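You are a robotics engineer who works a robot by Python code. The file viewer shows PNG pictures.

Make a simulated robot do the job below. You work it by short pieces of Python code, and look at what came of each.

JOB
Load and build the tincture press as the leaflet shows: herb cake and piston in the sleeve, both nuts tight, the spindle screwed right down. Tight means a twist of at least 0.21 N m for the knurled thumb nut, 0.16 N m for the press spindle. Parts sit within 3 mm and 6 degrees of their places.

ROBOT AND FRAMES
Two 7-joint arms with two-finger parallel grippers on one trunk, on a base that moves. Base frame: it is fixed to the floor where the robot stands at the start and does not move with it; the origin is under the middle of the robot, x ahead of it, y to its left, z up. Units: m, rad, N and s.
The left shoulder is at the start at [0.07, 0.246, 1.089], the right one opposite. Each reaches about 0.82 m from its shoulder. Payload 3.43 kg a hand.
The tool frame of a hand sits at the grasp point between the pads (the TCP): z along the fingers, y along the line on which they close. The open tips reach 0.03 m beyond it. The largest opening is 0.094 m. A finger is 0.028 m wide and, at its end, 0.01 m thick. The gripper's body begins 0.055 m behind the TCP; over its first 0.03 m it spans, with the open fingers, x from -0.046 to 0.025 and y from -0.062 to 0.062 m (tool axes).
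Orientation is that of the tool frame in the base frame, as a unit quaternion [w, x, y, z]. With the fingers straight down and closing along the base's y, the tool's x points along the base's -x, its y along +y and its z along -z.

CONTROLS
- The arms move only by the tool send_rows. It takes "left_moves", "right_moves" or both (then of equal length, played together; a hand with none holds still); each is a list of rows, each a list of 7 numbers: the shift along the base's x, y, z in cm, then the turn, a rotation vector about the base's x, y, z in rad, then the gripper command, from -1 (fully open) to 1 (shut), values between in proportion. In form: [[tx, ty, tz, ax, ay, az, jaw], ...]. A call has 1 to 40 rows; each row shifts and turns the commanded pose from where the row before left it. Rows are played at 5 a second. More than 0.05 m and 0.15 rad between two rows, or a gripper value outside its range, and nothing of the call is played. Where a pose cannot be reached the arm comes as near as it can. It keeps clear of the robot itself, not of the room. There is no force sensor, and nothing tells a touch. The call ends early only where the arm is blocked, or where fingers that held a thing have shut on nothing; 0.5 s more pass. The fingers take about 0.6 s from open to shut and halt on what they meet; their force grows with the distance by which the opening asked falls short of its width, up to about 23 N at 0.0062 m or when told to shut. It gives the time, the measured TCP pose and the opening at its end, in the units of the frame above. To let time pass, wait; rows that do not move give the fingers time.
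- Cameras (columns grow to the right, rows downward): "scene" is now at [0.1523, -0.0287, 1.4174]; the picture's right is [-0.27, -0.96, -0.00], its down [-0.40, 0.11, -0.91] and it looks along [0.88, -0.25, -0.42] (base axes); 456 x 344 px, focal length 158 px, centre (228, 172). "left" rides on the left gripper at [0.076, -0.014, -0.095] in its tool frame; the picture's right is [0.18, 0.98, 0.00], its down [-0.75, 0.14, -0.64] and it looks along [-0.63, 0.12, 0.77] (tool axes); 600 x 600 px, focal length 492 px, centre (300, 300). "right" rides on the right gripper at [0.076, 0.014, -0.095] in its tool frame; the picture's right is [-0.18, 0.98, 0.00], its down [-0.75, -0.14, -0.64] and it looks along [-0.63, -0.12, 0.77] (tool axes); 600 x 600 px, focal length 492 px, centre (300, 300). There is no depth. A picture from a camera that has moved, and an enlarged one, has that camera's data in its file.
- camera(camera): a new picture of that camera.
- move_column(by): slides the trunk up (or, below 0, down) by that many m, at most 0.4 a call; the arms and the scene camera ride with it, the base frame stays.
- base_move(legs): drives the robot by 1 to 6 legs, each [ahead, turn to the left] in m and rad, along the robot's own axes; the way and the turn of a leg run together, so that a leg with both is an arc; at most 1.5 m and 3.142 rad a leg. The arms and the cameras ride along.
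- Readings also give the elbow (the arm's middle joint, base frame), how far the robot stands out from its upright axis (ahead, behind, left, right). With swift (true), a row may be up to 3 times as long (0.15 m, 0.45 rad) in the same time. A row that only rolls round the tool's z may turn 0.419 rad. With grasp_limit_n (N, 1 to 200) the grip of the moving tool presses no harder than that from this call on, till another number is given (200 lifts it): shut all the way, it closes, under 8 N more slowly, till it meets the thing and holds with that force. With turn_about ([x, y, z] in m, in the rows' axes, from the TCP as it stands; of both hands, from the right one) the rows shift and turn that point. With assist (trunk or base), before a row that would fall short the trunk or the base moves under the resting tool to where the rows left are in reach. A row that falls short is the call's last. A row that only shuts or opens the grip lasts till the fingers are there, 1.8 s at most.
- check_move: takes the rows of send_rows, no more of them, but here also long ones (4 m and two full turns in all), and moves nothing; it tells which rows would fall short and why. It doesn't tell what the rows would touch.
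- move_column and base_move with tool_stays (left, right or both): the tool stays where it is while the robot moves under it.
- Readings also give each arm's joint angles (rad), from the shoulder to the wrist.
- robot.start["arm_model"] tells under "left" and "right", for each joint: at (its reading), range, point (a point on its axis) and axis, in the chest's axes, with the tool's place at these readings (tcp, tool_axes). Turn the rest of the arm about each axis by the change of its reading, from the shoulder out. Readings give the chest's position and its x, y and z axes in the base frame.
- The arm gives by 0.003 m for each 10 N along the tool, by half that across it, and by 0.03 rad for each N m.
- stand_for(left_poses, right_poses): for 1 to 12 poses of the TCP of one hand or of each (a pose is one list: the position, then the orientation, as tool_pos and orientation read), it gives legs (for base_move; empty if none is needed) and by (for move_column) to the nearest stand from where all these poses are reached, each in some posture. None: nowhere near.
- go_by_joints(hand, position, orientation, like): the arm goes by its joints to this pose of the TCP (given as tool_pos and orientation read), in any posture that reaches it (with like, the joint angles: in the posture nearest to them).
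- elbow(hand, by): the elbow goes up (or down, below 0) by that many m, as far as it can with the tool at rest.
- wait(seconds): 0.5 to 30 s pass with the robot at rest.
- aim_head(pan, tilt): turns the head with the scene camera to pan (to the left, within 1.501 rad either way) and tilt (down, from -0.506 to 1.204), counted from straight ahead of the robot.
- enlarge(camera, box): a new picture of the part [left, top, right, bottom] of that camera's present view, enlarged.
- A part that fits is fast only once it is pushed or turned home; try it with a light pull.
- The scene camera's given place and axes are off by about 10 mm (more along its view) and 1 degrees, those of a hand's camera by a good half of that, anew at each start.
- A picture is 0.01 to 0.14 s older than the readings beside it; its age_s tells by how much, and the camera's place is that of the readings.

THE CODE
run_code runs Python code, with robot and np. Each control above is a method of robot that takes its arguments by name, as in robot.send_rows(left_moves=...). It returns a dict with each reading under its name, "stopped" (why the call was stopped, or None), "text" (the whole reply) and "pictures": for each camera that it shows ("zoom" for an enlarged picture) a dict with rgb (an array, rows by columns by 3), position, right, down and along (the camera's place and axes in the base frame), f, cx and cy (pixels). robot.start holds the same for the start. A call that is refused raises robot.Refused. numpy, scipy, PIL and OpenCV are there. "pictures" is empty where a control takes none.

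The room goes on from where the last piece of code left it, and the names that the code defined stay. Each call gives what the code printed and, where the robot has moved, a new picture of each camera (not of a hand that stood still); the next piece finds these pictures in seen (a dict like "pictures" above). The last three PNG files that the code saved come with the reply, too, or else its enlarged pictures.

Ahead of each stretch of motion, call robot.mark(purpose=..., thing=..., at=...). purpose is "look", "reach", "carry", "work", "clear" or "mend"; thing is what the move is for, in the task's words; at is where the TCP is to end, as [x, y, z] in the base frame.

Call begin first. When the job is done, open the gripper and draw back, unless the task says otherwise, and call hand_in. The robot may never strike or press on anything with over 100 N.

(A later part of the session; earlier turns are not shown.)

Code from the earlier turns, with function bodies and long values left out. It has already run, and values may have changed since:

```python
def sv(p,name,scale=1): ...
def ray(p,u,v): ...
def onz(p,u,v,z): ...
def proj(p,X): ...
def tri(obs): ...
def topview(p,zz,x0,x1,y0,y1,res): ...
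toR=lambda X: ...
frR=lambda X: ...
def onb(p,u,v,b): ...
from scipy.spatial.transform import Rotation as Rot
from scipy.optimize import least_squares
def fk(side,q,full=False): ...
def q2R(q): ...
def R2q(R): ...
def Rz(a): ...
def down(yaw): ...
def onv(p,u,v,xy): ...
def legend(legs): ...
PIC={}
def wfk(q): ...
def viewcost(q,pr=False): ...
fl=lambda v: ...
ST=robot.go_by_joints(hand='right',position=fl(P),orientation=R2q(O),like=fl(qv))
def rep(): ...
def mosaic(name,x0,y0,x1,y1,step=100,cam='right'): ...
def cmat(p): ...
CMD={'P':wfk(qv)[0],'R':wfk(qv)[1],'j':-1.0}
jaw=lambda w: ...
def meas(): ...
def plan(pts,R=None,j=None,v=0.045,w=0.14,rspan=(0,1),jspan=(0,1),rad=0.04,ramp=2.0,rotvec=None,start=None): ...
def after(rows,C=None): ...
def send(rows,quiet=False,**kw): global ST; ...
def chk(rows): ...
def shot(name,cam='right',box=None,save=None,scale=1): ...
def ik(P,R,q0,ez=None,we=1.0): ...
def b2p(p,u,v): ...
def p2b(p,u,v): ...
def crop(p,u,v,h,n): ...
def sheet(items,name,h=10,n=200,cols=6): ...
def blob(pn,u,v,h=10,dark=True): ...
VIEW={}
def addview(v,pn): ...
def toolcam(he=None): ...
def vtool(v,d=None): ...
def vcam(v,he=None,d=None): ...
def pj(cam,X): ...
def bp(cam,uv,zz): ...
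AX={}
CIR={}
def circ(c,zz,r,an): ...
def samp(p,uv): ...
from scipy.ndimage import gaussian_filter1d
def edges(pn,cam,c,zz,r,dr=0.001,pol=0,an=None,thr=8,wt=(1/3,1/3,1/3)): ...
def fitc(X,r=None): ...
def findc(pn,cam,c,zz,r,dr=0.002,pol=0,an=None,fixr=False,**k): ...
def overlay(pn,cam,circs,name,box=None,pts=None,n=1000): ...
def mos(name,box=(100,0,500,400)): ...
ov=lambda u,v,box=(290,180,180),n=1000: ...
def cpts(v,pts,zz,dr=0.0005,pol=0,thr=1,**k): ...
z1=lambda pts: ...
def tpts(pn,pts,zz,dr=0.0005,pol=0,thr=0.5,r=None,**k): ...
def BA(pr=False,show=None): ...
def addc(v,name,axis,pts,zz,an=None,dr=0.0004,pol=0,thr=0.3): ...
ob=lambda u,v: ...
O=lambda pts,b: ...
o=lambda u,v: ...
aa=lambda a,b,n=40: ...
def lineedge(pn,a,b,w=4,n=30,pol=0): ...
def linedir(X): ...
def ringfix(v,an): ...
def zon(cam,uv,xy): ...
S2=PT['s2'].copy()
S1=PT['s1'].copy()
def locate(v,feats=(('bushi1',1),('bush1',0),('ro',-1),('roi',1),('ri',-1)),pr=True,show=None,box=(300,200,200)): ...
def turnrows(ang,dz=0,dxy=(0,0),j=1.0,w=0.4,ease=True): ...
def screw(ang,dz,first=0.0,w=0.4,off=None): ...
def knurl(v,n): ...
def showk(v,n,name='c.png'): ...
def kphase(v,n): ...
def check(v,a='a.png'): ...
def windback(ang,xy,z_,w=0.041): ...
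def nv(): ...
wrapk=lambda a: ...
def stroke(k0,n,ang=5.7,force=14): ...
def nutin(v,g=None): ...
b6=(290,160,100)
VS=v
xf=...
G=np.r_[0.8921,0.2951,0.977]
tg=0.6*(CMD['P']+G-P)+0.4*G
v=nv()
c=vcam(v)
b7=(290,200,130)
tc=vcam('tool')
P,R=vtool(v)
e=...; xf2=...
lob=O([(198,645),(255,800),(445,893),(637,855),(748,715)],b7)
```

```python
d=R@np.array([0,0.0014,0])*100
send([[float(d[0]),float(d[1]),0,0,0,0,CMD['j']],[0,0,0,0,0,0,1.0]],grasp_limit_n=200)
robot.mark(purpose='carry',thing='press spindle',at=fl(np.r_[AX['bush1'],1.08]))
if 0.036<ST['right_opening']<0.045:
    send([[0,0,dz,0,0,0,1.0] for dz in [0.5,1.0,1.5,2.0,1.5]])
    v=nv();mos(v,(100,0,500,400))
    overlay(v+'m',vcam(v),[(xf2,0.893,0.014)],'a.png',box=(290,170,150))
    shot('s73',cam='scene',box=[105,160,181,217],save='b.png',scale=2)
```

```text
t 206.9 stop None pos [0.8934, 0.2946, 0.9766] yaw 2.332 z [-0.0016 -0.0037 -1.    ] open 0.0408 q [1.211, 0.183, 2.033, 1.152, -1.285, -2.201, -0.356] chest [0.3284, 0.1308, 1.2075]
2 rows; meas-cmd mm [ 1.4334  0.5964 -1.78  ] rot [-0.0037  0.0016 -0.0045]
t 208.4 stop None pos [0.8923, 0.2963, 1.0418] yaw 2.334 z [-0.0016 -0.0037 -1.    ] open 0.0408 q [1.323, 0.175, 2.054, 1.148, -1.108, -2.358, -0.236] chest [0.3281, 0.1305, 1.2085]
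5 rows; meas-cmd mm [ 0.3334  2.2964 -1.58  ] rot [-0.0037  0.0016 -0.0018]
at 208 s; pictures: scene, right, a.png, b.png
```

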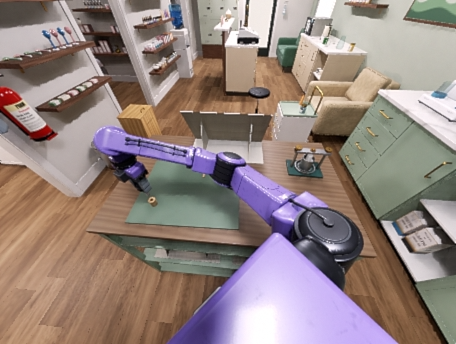

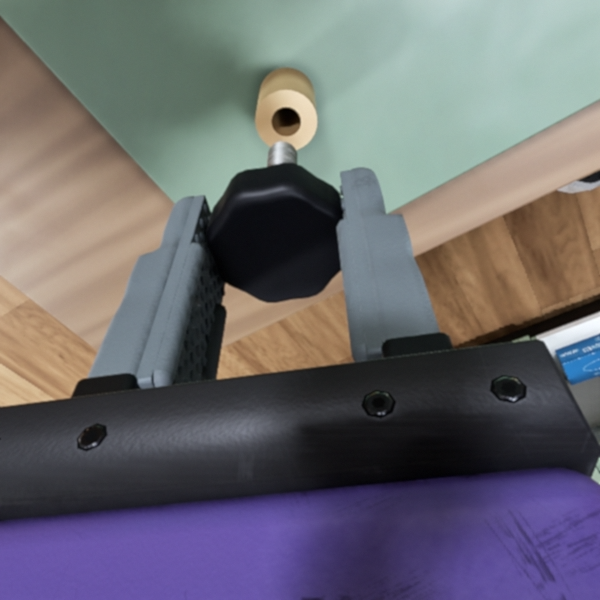

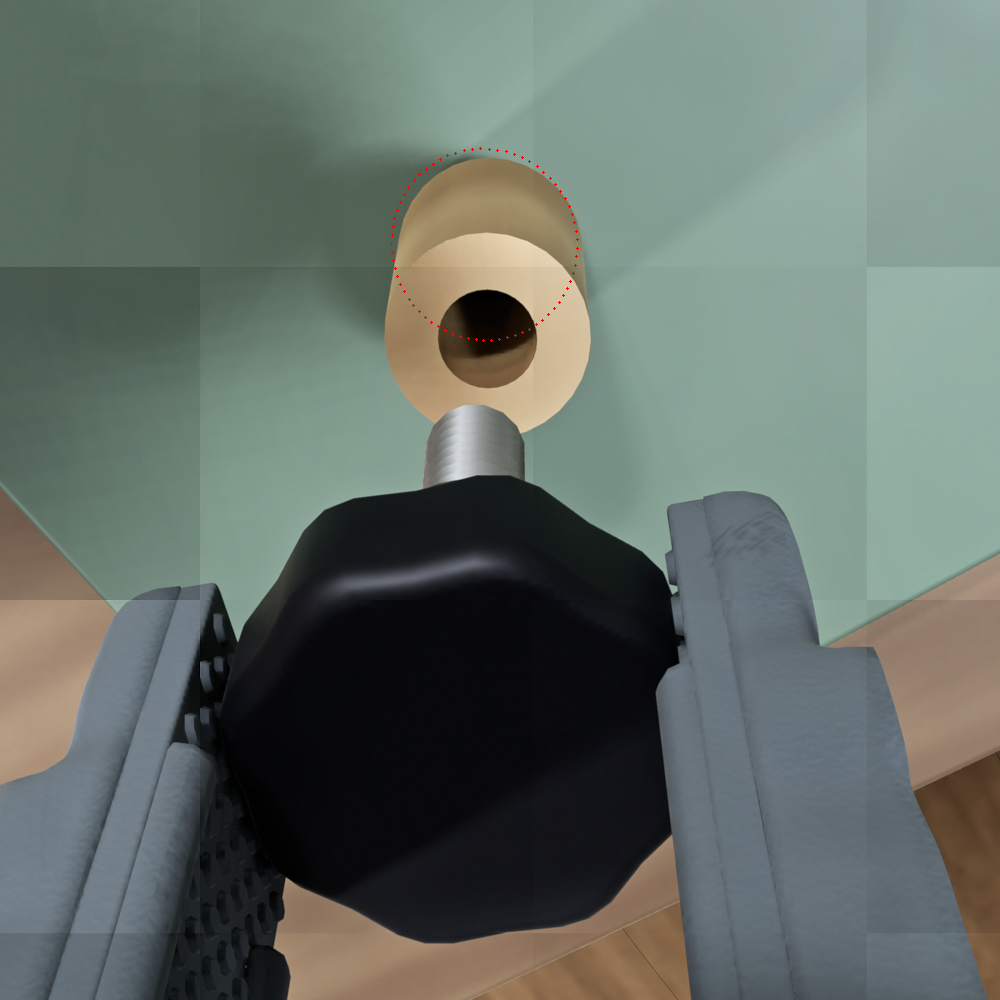

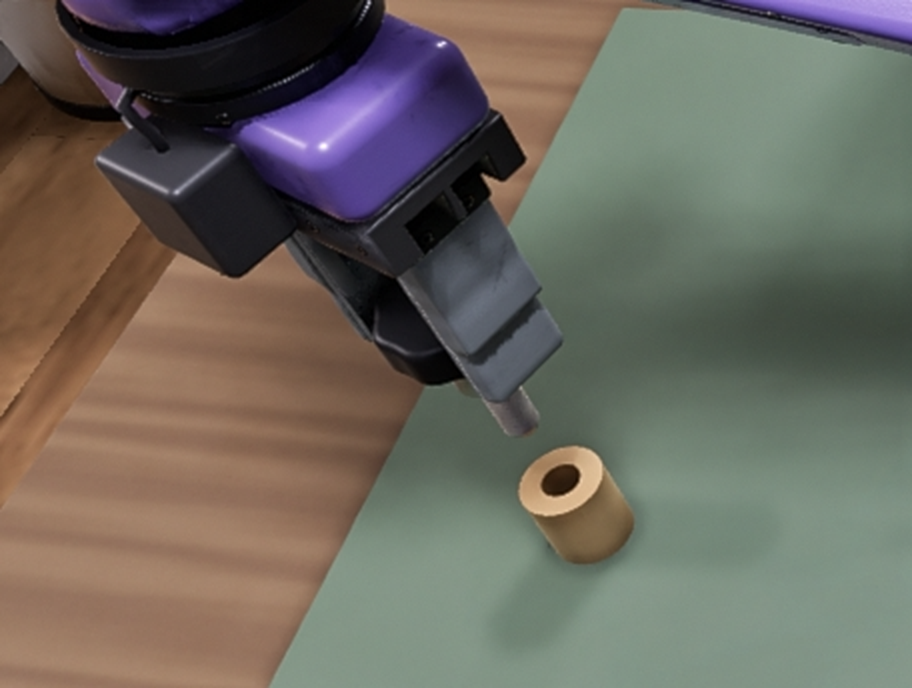

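```python
b8=(290,170,150)
for zz in [0.078,0.080,0.082,0.084]:
    xt,uvt,e=tpts(v+'m',O([(472,404),(433,424),(516,423),(427,445),(524,445)],b8),zz,dr=0.0003,an=np.linspace(-1.2,1.5,40));print(zz,xt,e)
BU=AX['bush1']
rows=plan([CMD['P']+[0,0,0.03],frR([0.80,0.2,1.15]),np.r_[BU,1.15],np.r_[BU,1.118]],down(3.4),rspan=(0.04,0.92),rad=[0.025,0.15,0.022],ramp=3)
if 'every row' in chk(rows+[[0,0,-4,0,0,0,1]]+[[0,0,0,0,0,-1.4,1]]*4):
    send(rows)
    v=nv();mos(v,(0,0,600,400));P,R=locate(v,show='b.png',box=(300,200,300))
    overlay(v+'m',vcam(v),[(P+R@np.r_[0,0,0.082],1.021,0.006)],'a.png',box=(290,150,70),pts=uvt)
    shot('s74',cam='scene',box=[280,112,356,169],save='c.png',scale=2)
```

```text
0.078 [ 0.0009 -0.0001  0.0058] 0.033917835407131794
0.08 [-0.     -0.0003  0.0059] 0.03475882224041736
0.082 [-0.0009 -0.0006  0.0059] 0.03631001271398888
0.084 [-0.0018 -0.0008  0.006 ] 0.03554025042078307
every row is in reach
t 214.4 stop None pos [0.8465, -0.4546, 1.1185] yaw -2.889 z [-0.0005  0.004  -1.    ] open 0.0408 q [1.695, 1.824, 1.787, 1.286, -0.778, -2.41, -2.677] chest [0.3291, 0.1299, 1.2093]
25 rows; meas-cmd mm [-0.1165 -0.1575  0.5   ] rot [ 0.004   0.0005 -0.0057]
r74 true [ 0.8474 -0.4533  1.119 ] true-cmd [0.8  1.14 0.97] d [ 0.9  1.3  0.5 -3.   0.4 -0. ] sd [0.17 0.07 0.27] [('bushi1', 83), ('bush1', 100), ('ro', 37), ('roi', 40), ('ri', 49)] inl 299
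at 214 s; pictures: scene, right, b.png, a.png, c.png
```

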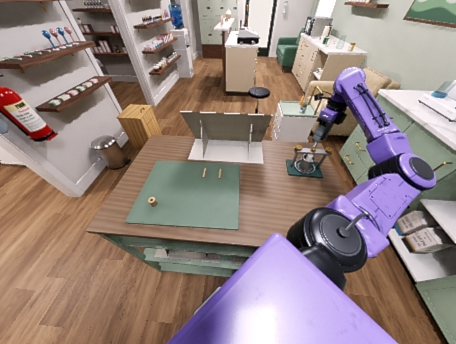

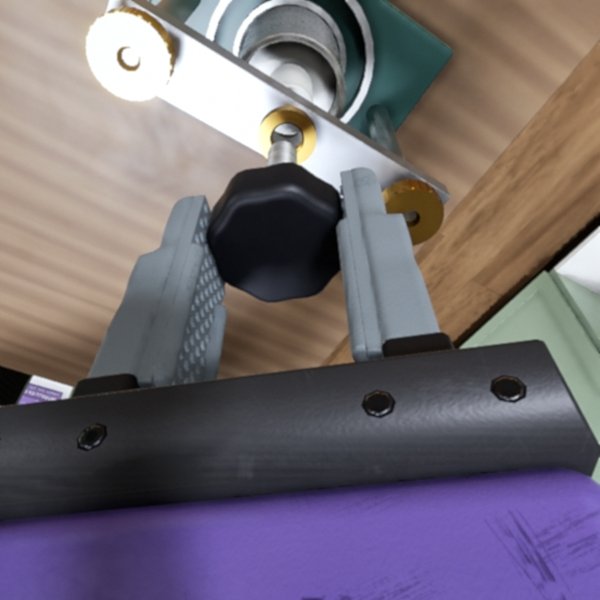

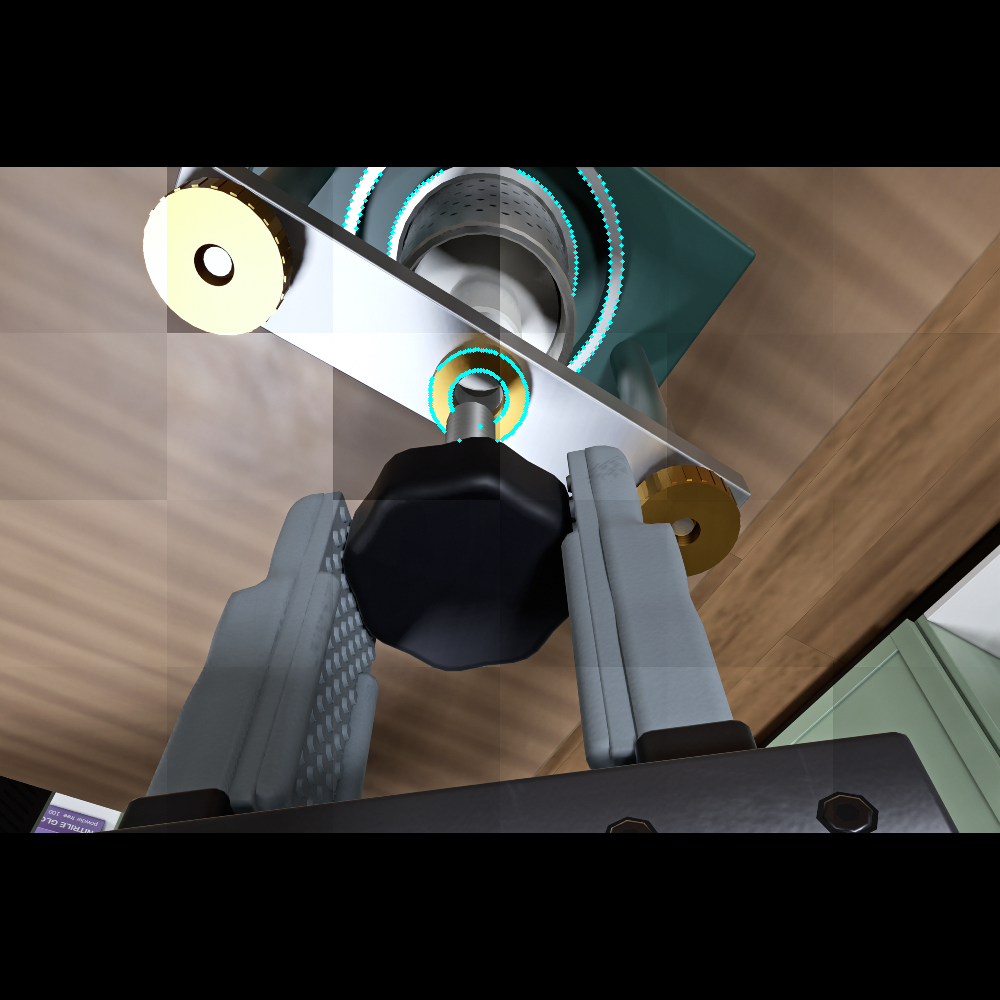

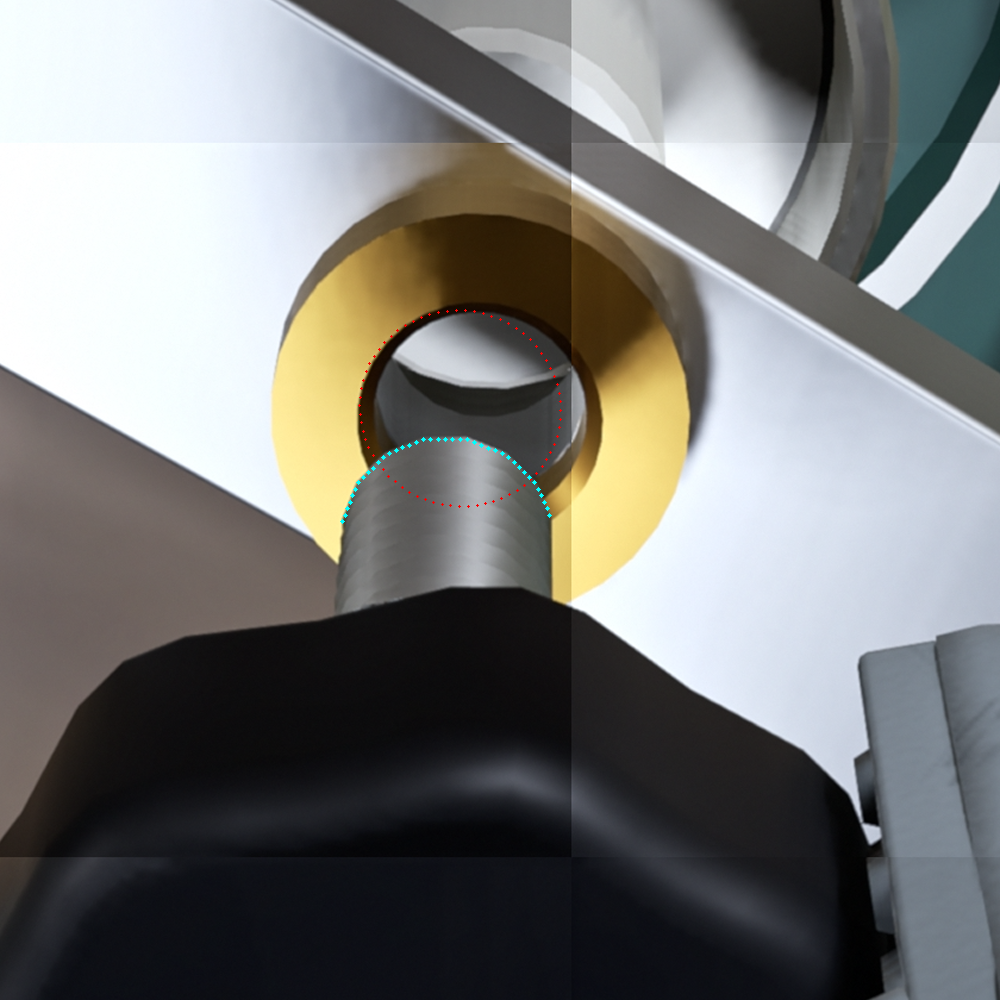

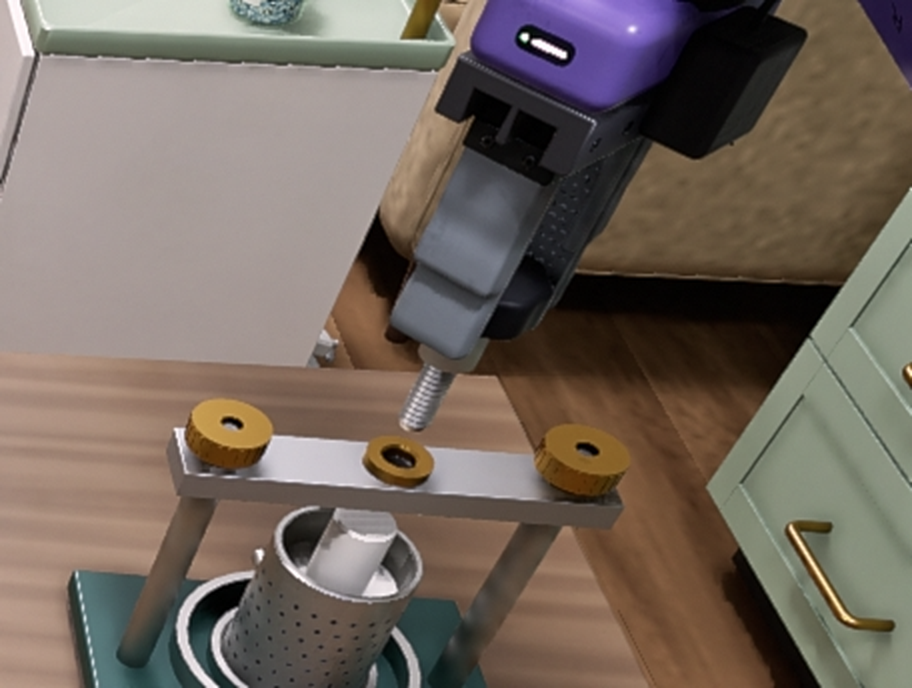

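```python
TIP=np.array([0,-0.0003,0.0805])
B=P+R@TIP;d=BU-B[:2];print(B,d)
send(plan([np.r_[CMD['P'][:2]+0.75*d,CMD['P'][2]+1.0235-B[2]]],down(3.47),v=0.01))
v=nv();mos(v,(100,0,500,300));P,R=locate(v);B=P+R@TIP;d=BU-B[:2];print(B,d)
overlay(v+'m',vcam(v),[(B,1.021,0.006)],'a.png',box=(290,150,70),pts=uvt)
if np.linalg.norm(d)<0.0015:
    d*=0.7
    send(plan([CMD['P']+np.r_[d,-0.001],CMD['P']+np.r_[d,1.016-B[2]]],v=0.003,rad=0.0005,ramp=1))
    v=nv();mos(v,(0,0,600,400));P,R=locate(v);B=P+R@TIP;print(B,BU-B[:2])
    overlay(v+'m',vcam(v),[(B,1.021,0.006)],'b.png',box=(290,150,70),pts=uvt)
```

```text
[ 0.8473 -0.4529  1.0385] [-0.0007 -0.0015]
t 215.6 stop None pos [0.8458, -0.4554, 1.1027] yaw -2.824 z [-0.0009  0.0059 -1.    ] open 0.0408 q [1.716, 1.838, 1.728, 1.297, -0.817, -2.344, -2.787] chest [0.329, 0.1299, 1.2093]
4 rows; meas-cmd mm [-0.2682  0.164  -0.3303] rot [ 0.0059  0.001  -0.0109]
r75 true [ 0.8471 -0.4538  1.1035] true-cmd [1.02 1.76 0.47] d [ 1.3  1.6  0.8 -3.6  1.5 -0. ] sd [0.16 0.06 0.26] [('bushi1', 76), ('bush1', 81), ('ro', 38), ('roi', 41), ('ri', 58)] inl 286
[ 0.8469 -0.4534  1.023 ] [-0.0002 -0.0011]
t 216.6 stop None pos [0.846, -0.4555, 1.0964] yaw -2.824 z [-0.0006  0.004  -1.    ] open 0.0408 q [1.721, 1.843, 1.703, 1.295, -0.836, -2.309, -2.815] chest [0.3265, 0.1298, 1.2089]
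4 rows; meas-cmd mm [0.1058 0.8157 0.3698] rot [ 0.0039  0.0007 -0.0109]
r76 true [ 0.8464 -0.4544  1.0966] true-cmd [0.52 1.91 0.58] d [ 0.4  1.1  0.2 -4.5  1.3 -0. ] sd [0.15 0.06 0.26] [('bushi1', 44), ('bush1', 75), ('ro', 39), ('roi', 43), ('ri', 63)] inl 242
[ 0.8462 -0.4541  1.0161] [ 0.0005 -0.0003]
at 217 s; pictures: scene, right, a.png, b.png
```

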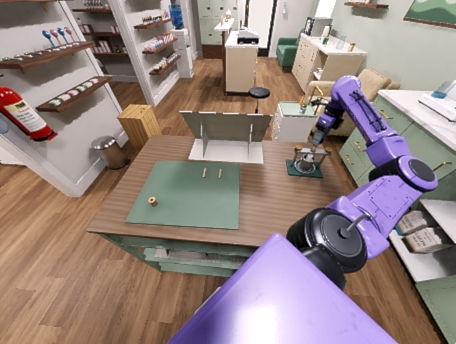

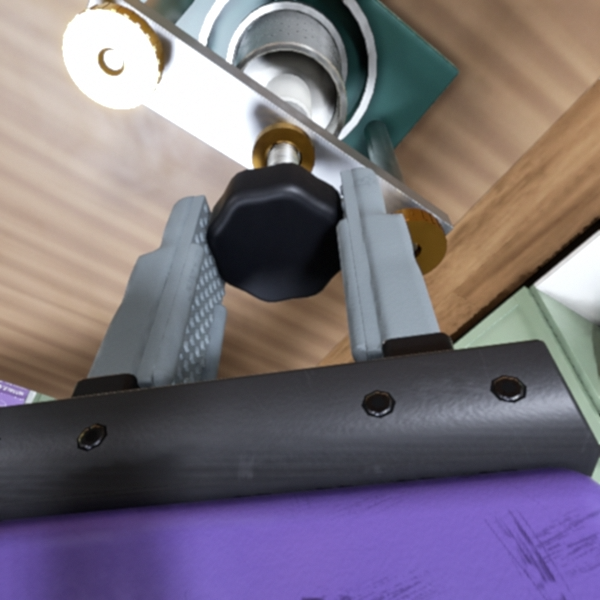

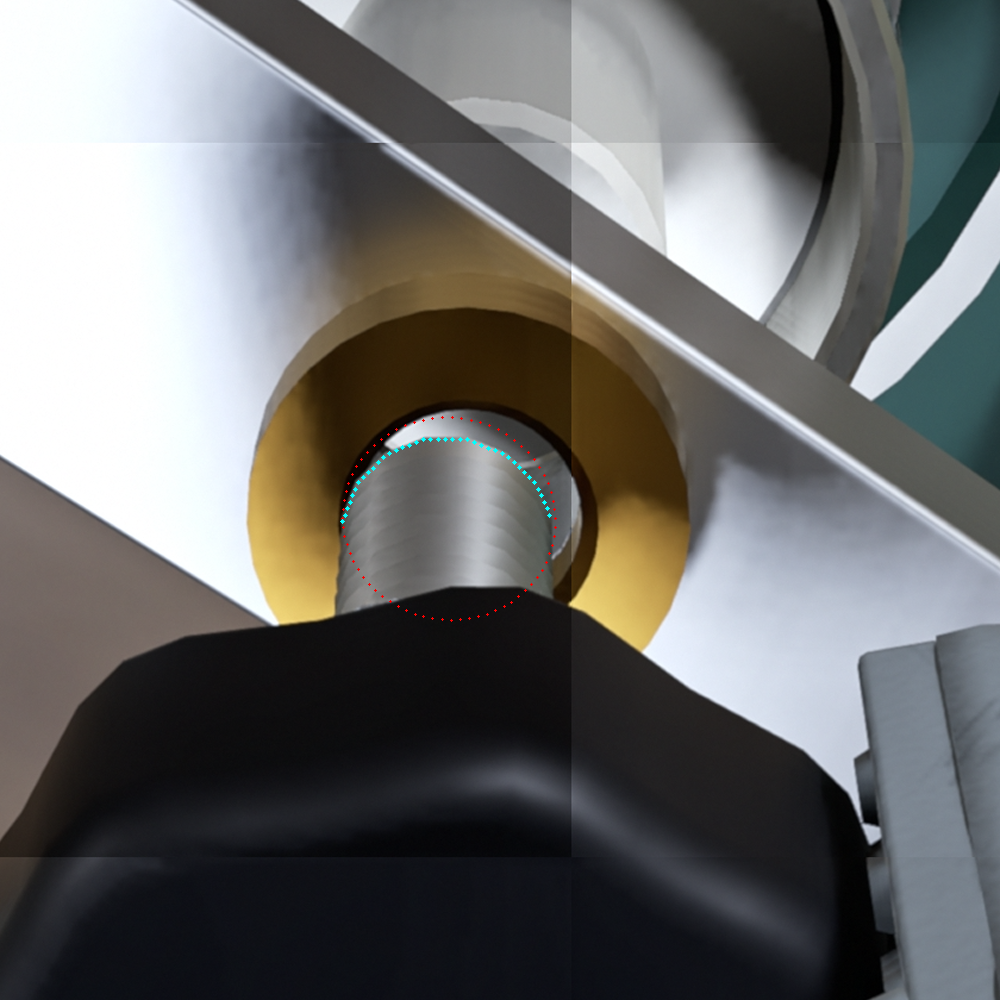

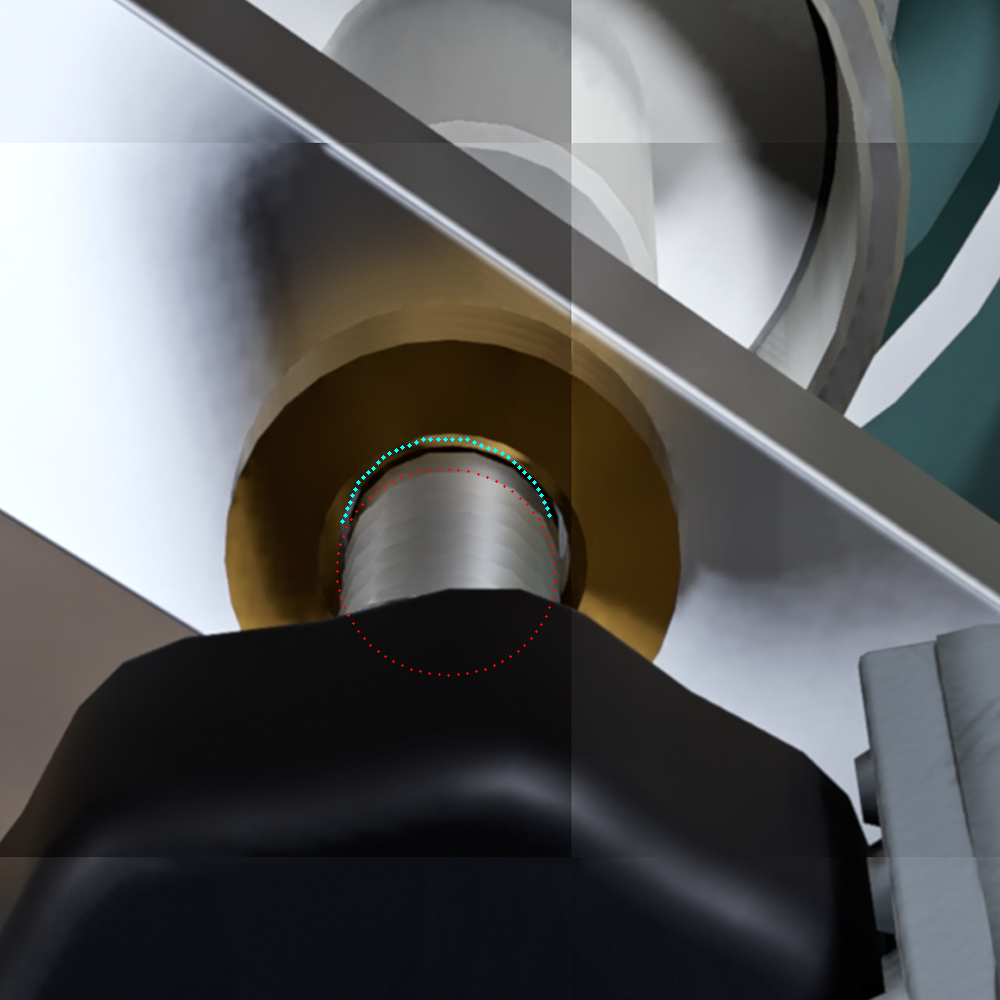

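```python
x,uv,e=findc('r74m',vcam('r74'),S1[:2],1.0306,0.0043,0.0015,1,thr=2);print(x,e);AX['nA']=x[:2]
x,uv,e=findc('r50m',vcam('r50'),S2[:2],1.0307,0.0151,0.001,0,thr=1,an=np.linspace(2,4.6,40),fixr=True);print(x,e);AX['nB']=np.array([0.8172,-0.5130])
CIR['nA']=('nA',1.0306,0.0151);CIR['nB']=('nB',1.0307,0.0151);CIR['nAi']=('nA',1.0306,0.00435);CIR['nBi']=('nB',1.0307,0.00435)
FE=(('nA',0),('nB',0),('nAi',0),('nBi',0),('ro',-1),('roi',1),('ri',-1))
KM=[0.0206,0.0008,0.0125]
def knobin(v,g=(0,0,0.0145),free=False,save=None):
    pn=VIEW[v]['pn'];tc=vcam('tool');g=np.array(g,float);UV=[]
    for dz,an in [(0,np.linspace(2.5,4.15,60)),(KM[2],np.linspace(-0.85,0.95,60))]:
        rr=np.linspace(0.016,0.026,201)
        uv=np.array([pj(tc,circ(g[:2],g[2]+dz,x,an)) for x in rr]).transpose(1,0,2)
        I=np.log(samp(PIC[pn],uv).mean(2)+25);G=gaussian_filter1d(I,1.5,axis=1,order=1)
        k=np.array([np.argmax(r_>0.55*r_.max())+1 for r_ in G]).clip(0,200);UV.append(uv[np.arange(len(an)),k])
    def f(x):
        km=x[4:] if free else KM;r=[]
        for uv,dz in zip(UV,[0,km[2]]):
            X=bp(tc,uv,(g[2] if free else x[2])+dz)[:,:2]-x[:2]
            r.append(np.linalg.norm(X,axis=1)-km[0]-km[1]*np.cos(8*(np.arctan2(X[:,1],X[:,0])-x[3])))
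        return np.concatenate(r)*1000
    s=min([least_squares(f,np.r_[g,ph,KM if free else []],loss='cauchy',f_scale=0.15,x_scale=0.001) for ph in [0,0.2,0.39,0.59]],key=lambda s:s.cost)
    x=s.x;x[3]%=np.pi/4;P,R=vtool(v)
    print('knob',np.round(x[:3]*1000,2),'phase %.3f'%x[3],x[4:],'med %.3f'%np.median(np.abs(s.fun)),'edge',P+R@x[:3])
    if save: overlay(pn,vcam(v),[],save,box=(290,180,180),pts=np.vstack(UV))
    return x
x=knobin('r73',free=True);KM[:]=x[4:];KM[1]=abs(KM[1]);knobin('r73');kb=knobin(v)
e0=(P-CMD['P'])[2]
for i in range(4):
    send([[0.01 if i==0 else 0,-0.01 if i==0 else 0,-0.25,0,0,0,1.0]]*2)
    v=nv();mos(v,(0,0,500,400));P,R=locate(v,FE);kb=knobin(v,save='a.png')
    if (P-CMD['P'])[2]-e0>0.0014 or kb[2]<0.013 or ST['stopped']:break
shot('s78',cam='scene',box=[280,112,356,169],save='b.png',scale=2)
```

```text
[ 0.8769 -0.3946  0.0043] 0.013581256255614472
[ 0.8171 -0.5131  0.0151] 0.04913446992370309
knob [  0.21   0.01 -48.74] phase 0.382 [0.0208 0.0007 0.0131] med 0.041 edge [0.8925 0.2964 1.0905]
knob [ 0.21  0.01 14.49] phase 0.382 [] med 0.040 edge [0.8924 0.2961 1.0273]
knob [ 0.13 -0.07 14.82] phase 0.383 [] med 0.039 edge [ 0.8465 -0.4543  1.0818]
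t 217.5 stop None pos [0.8458, -0.4554, 1.0964] yaw -2.818 z [ 0.0053  0.0049 -1.    ] open 0.0408 q [1.726, 1.843, 1.696, 1.293, -0.845, -2.297, -2.833] chest [0.3266, 0.1311, 1.2093]
2 rows; meas-cmd mm [-0.2942  1.1157  5.3698] rot [ 0.0049 -0.0053 -0.005 ]
r77 true [ 0.8463 -0.4545  1.0968] true-cmd [0.25 1.97 5.77] d [ 0.5  0.9  0.4 -2.7  1.8  1.4] sd [0.05 0.05 0.06] [('nA', 113), ('nB', 55), ('nAi', 112), ('nBi', 51), ('ro', 38), ('roi', 42), ('ri', 62)] inl 437
knob [ 0.2  -0.04 14.71] phase 0.383 [] med 0.042 edge [ 0.8466 -0.4544  1.0821]
at 217 s; pictures: scene, a.png, b.png
```

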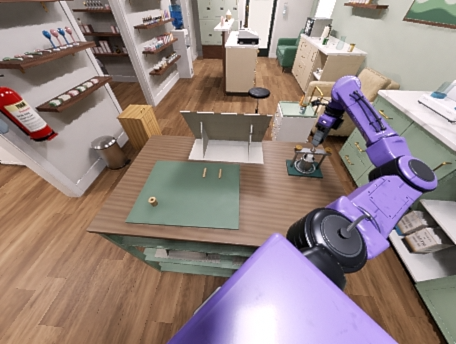

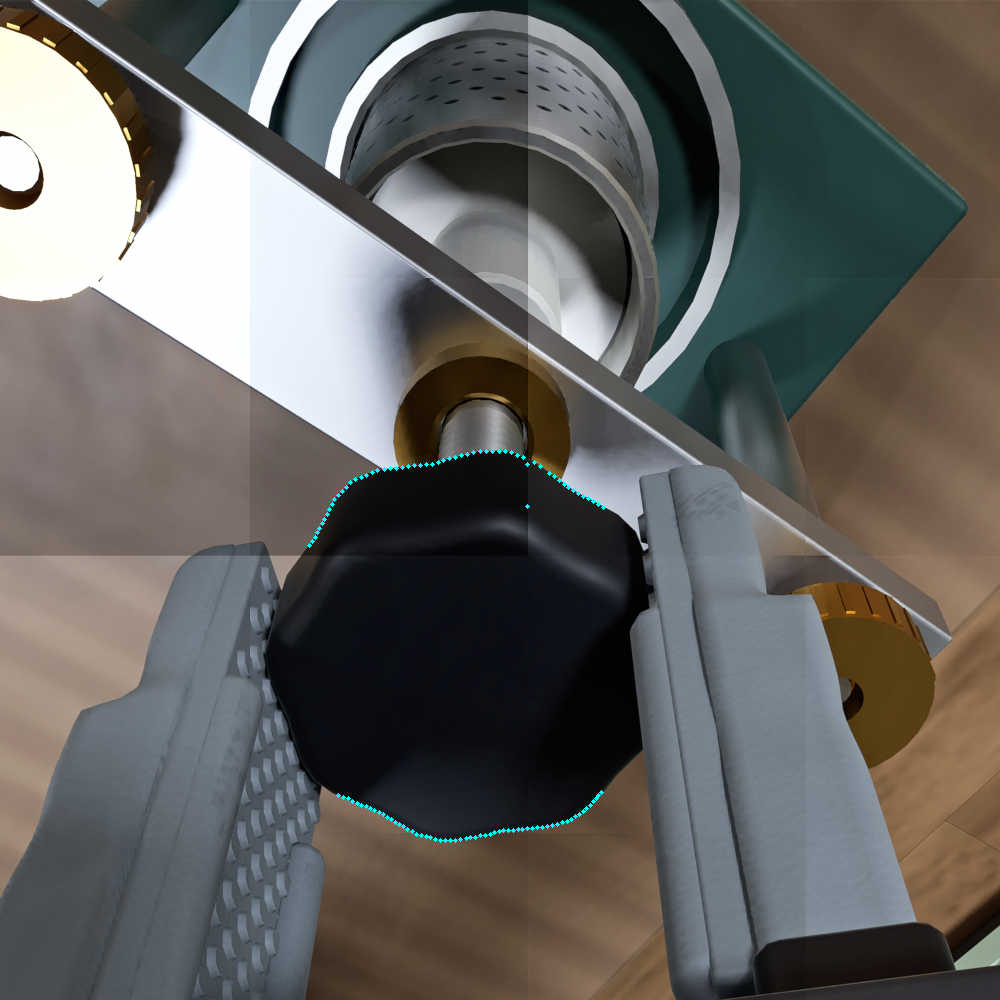

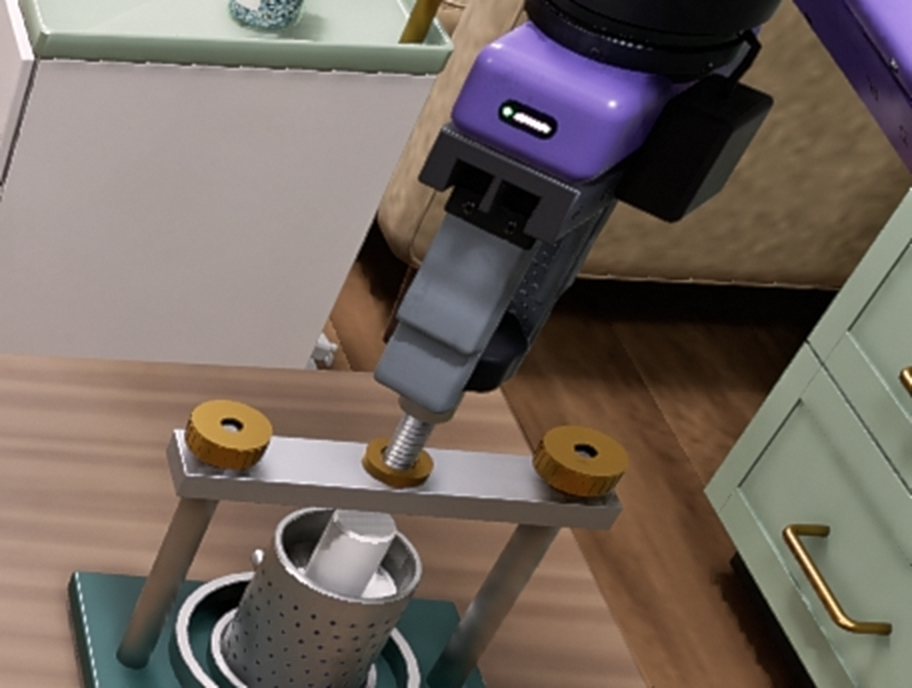

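```python
robot.mark(purpose='work',thing='press spindle',at=fl(np.r_[BU,1.071]))
def kcheck(save='a.png'):
    v=nv();mos(v,(0,0,600,400));P,R=locate(v,FE);kb=knobin(v,save=save)
    print('lag',Rot.from_matrix(R@CMD['R'].T).as_rotvec());return v,P,R,kb
rows=screw(-3.14,-0.0005,off=[0,0]);rows[0][2]+=0.15;rows[1][2]+=0.15
for r_ in rows: r_[1]-=0.03/len(rows)
send(rows)
v,P,R,kb=kcheck()
shot('s79',cam='scene',box=[280,112,356,169],save='b.png',scale=2)
```

```text
t 219.8 stop None pos [0.847, -0.4551, 1.0937] yaw 0.321 z [ 0.0006 -0.0039 -1.    ] open 0.0408 q [1.279, 1.881, 1.965, 1.307, -0.798, -2.107, 0.208] chest [0.3289, 0.131, 1.2082]
9 rows; meas-cmd mm [0.9058 1.7157 0.1698] rot [-0.0039 -0.0007 -0.0086]
r78 true [ 0.8467 -0.4543  1.0943] true-cmd [0.6  2.5  0.79] d [-0.3  0.8  0.6 -0.7 -0.9  2.7] sd [0.05 0.05 0.05] [('nA', 58), ('nB', 118), ('nAi', 59), ('nBi', 120), ('ro', 43), ('roi', 45), ('ri', 65)] inl 476
knob [ 0.22 -0.02 14.54] phase 0.384 [] med 0.035 edge [ 0.8465 -0.4545  1.0798]
lag [-0.0041 -0.0001 -0.0056]
at 220 s; pictures: scene, right, a.png, b.png
```

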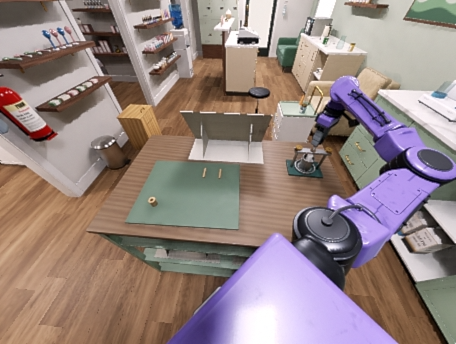

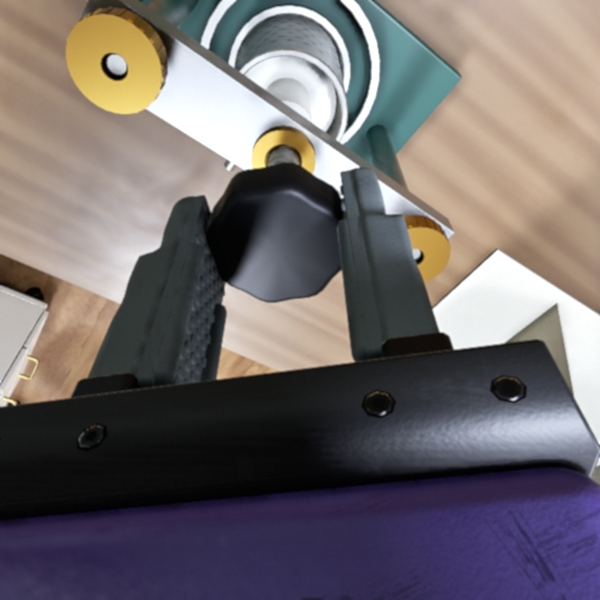

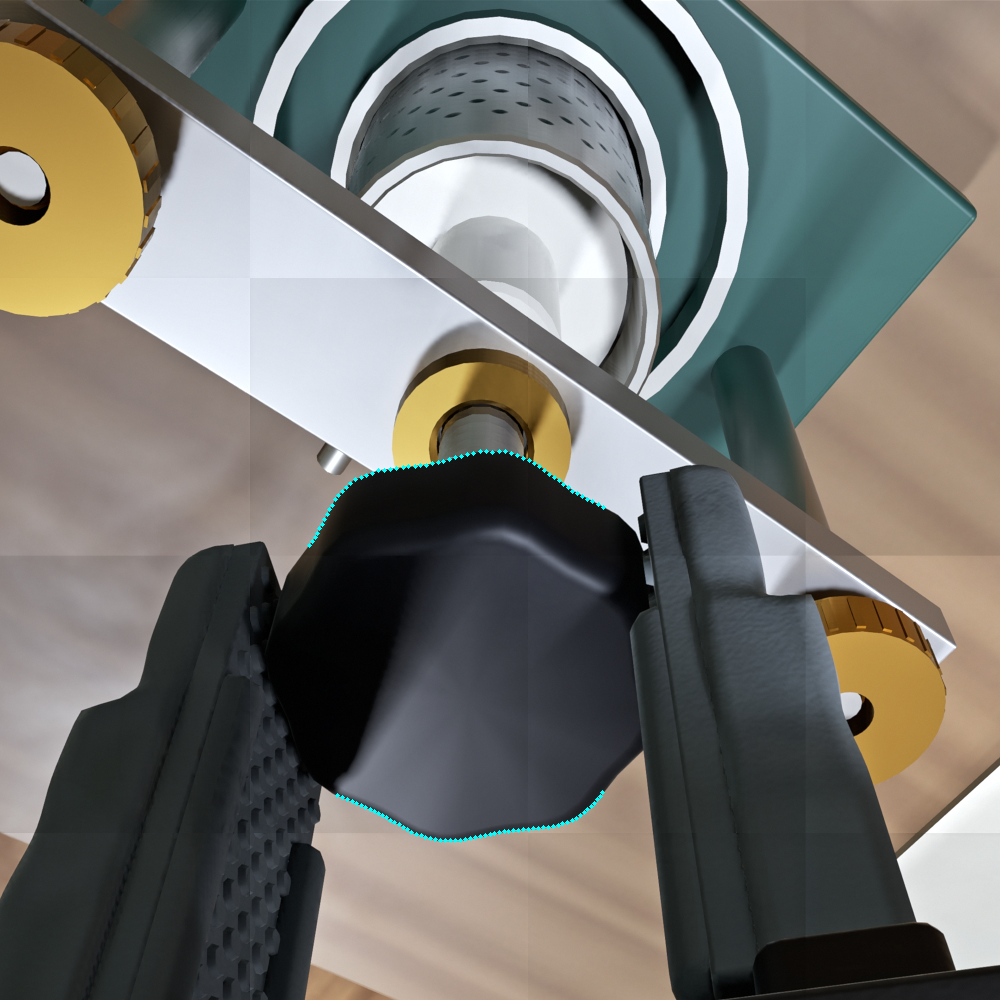

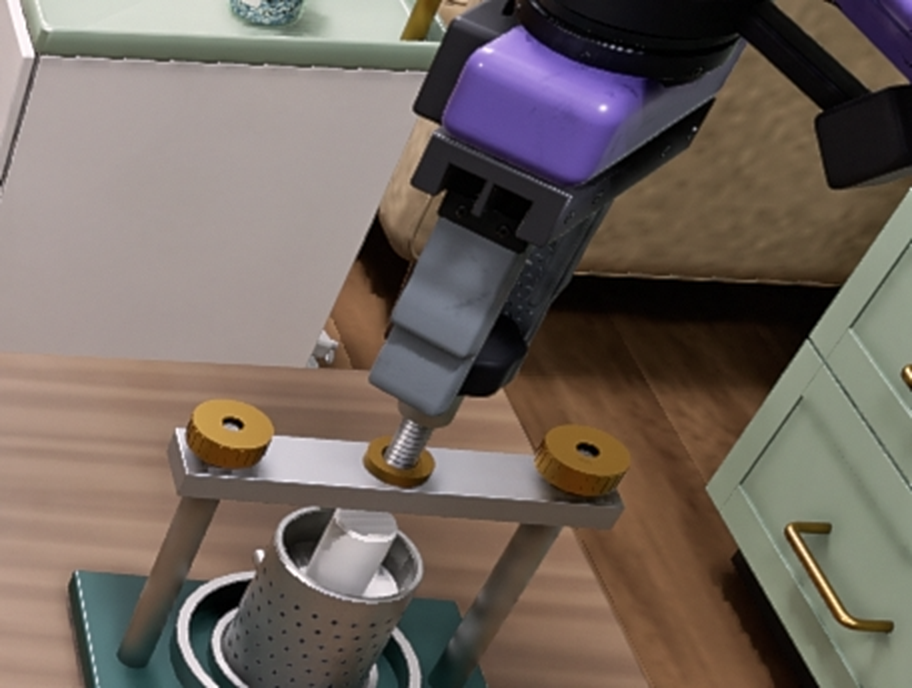

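```python
send(screw(-2.55,-0.0028,off=[0,0]))
v,P,R,kb=kcheck()
windback(5.498,BU+[-0.0005,-0.0015],(P+R@kb[:3])[2]+0.0145,w=0.054)
v,P,R,kb=kcheck()
shot('s81',cam='scene',box=[280,112,356,169],save='b.png',scale=2)
```

```text
t 221.8 stop None pos [0.8459, -0.4549, 1.0918] yaw -2.221 z [-0.0009  0.0018 -1.    ] open 0.0408 q [0.738, 1.991, 2.204, 1.302, -0.656, -1.831, 2.566] chest [0.3286, 0.1313, 1.208]
8 rows; meas-cmd mm [-0.1942  1.9157  1.0698] rot [ 0.0018  0.0009 -0.0015]
r79 true [ 0.8465 -0.4547  1.0921] true-cmd [0.36 2.16 1.32] d [ 0.6  0.2  0.3 -1.8  1.   2.5] sd [0.07 0.07 0.08] [('nA', 42), ('nB', 46), ('nBi', 101), ('ro', 54), ('roi', 48), ('ri', 42)] inl 303
knob [ 0.08 -0.07 14.86] phase 0.380 [] med 0.049 edge [ 0.8464 -0.4546  1.0772]
lag [-0.0009  0.002   0.0004]
t 225.9 stop None pos [0.8453, -0.4545, 1.0909] yaw -3.012 z [ 0.  0. -1.] open 0.0536 q [1.745, 1.852, 1.674, 1.312, -0.853, -2.295, -2.632] chest [0.3289, 0.1305, 1.208]
16 rows; meas-cmd mm [-0.8165  1.4425 -0.793 ] rot [-0.     -0.     -0.0063]
r80 true [ 0.8465 -0.4542  1.0914] true-cmd [ 0.35  1.71 -0.28] d [ 1.2  0.3  0.5 -2.2  2.   0.9] sd [0.05 0.05 0.06] [('nA', 118), ('nB', 65), ('nAi', 113), ('nBi', 40), ('ro', 43), ('roi', 52), ('ri', 75)] inl 463
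knob [ 0.14  0.14 13.88] phase 0.379 [] med 0.039 edge [ 0.8466 -0.4544  1.0775]
lag [-0.002   0.0013 -0.0047]
at 226 s; pictures: scene, right, a.png, b.png
```

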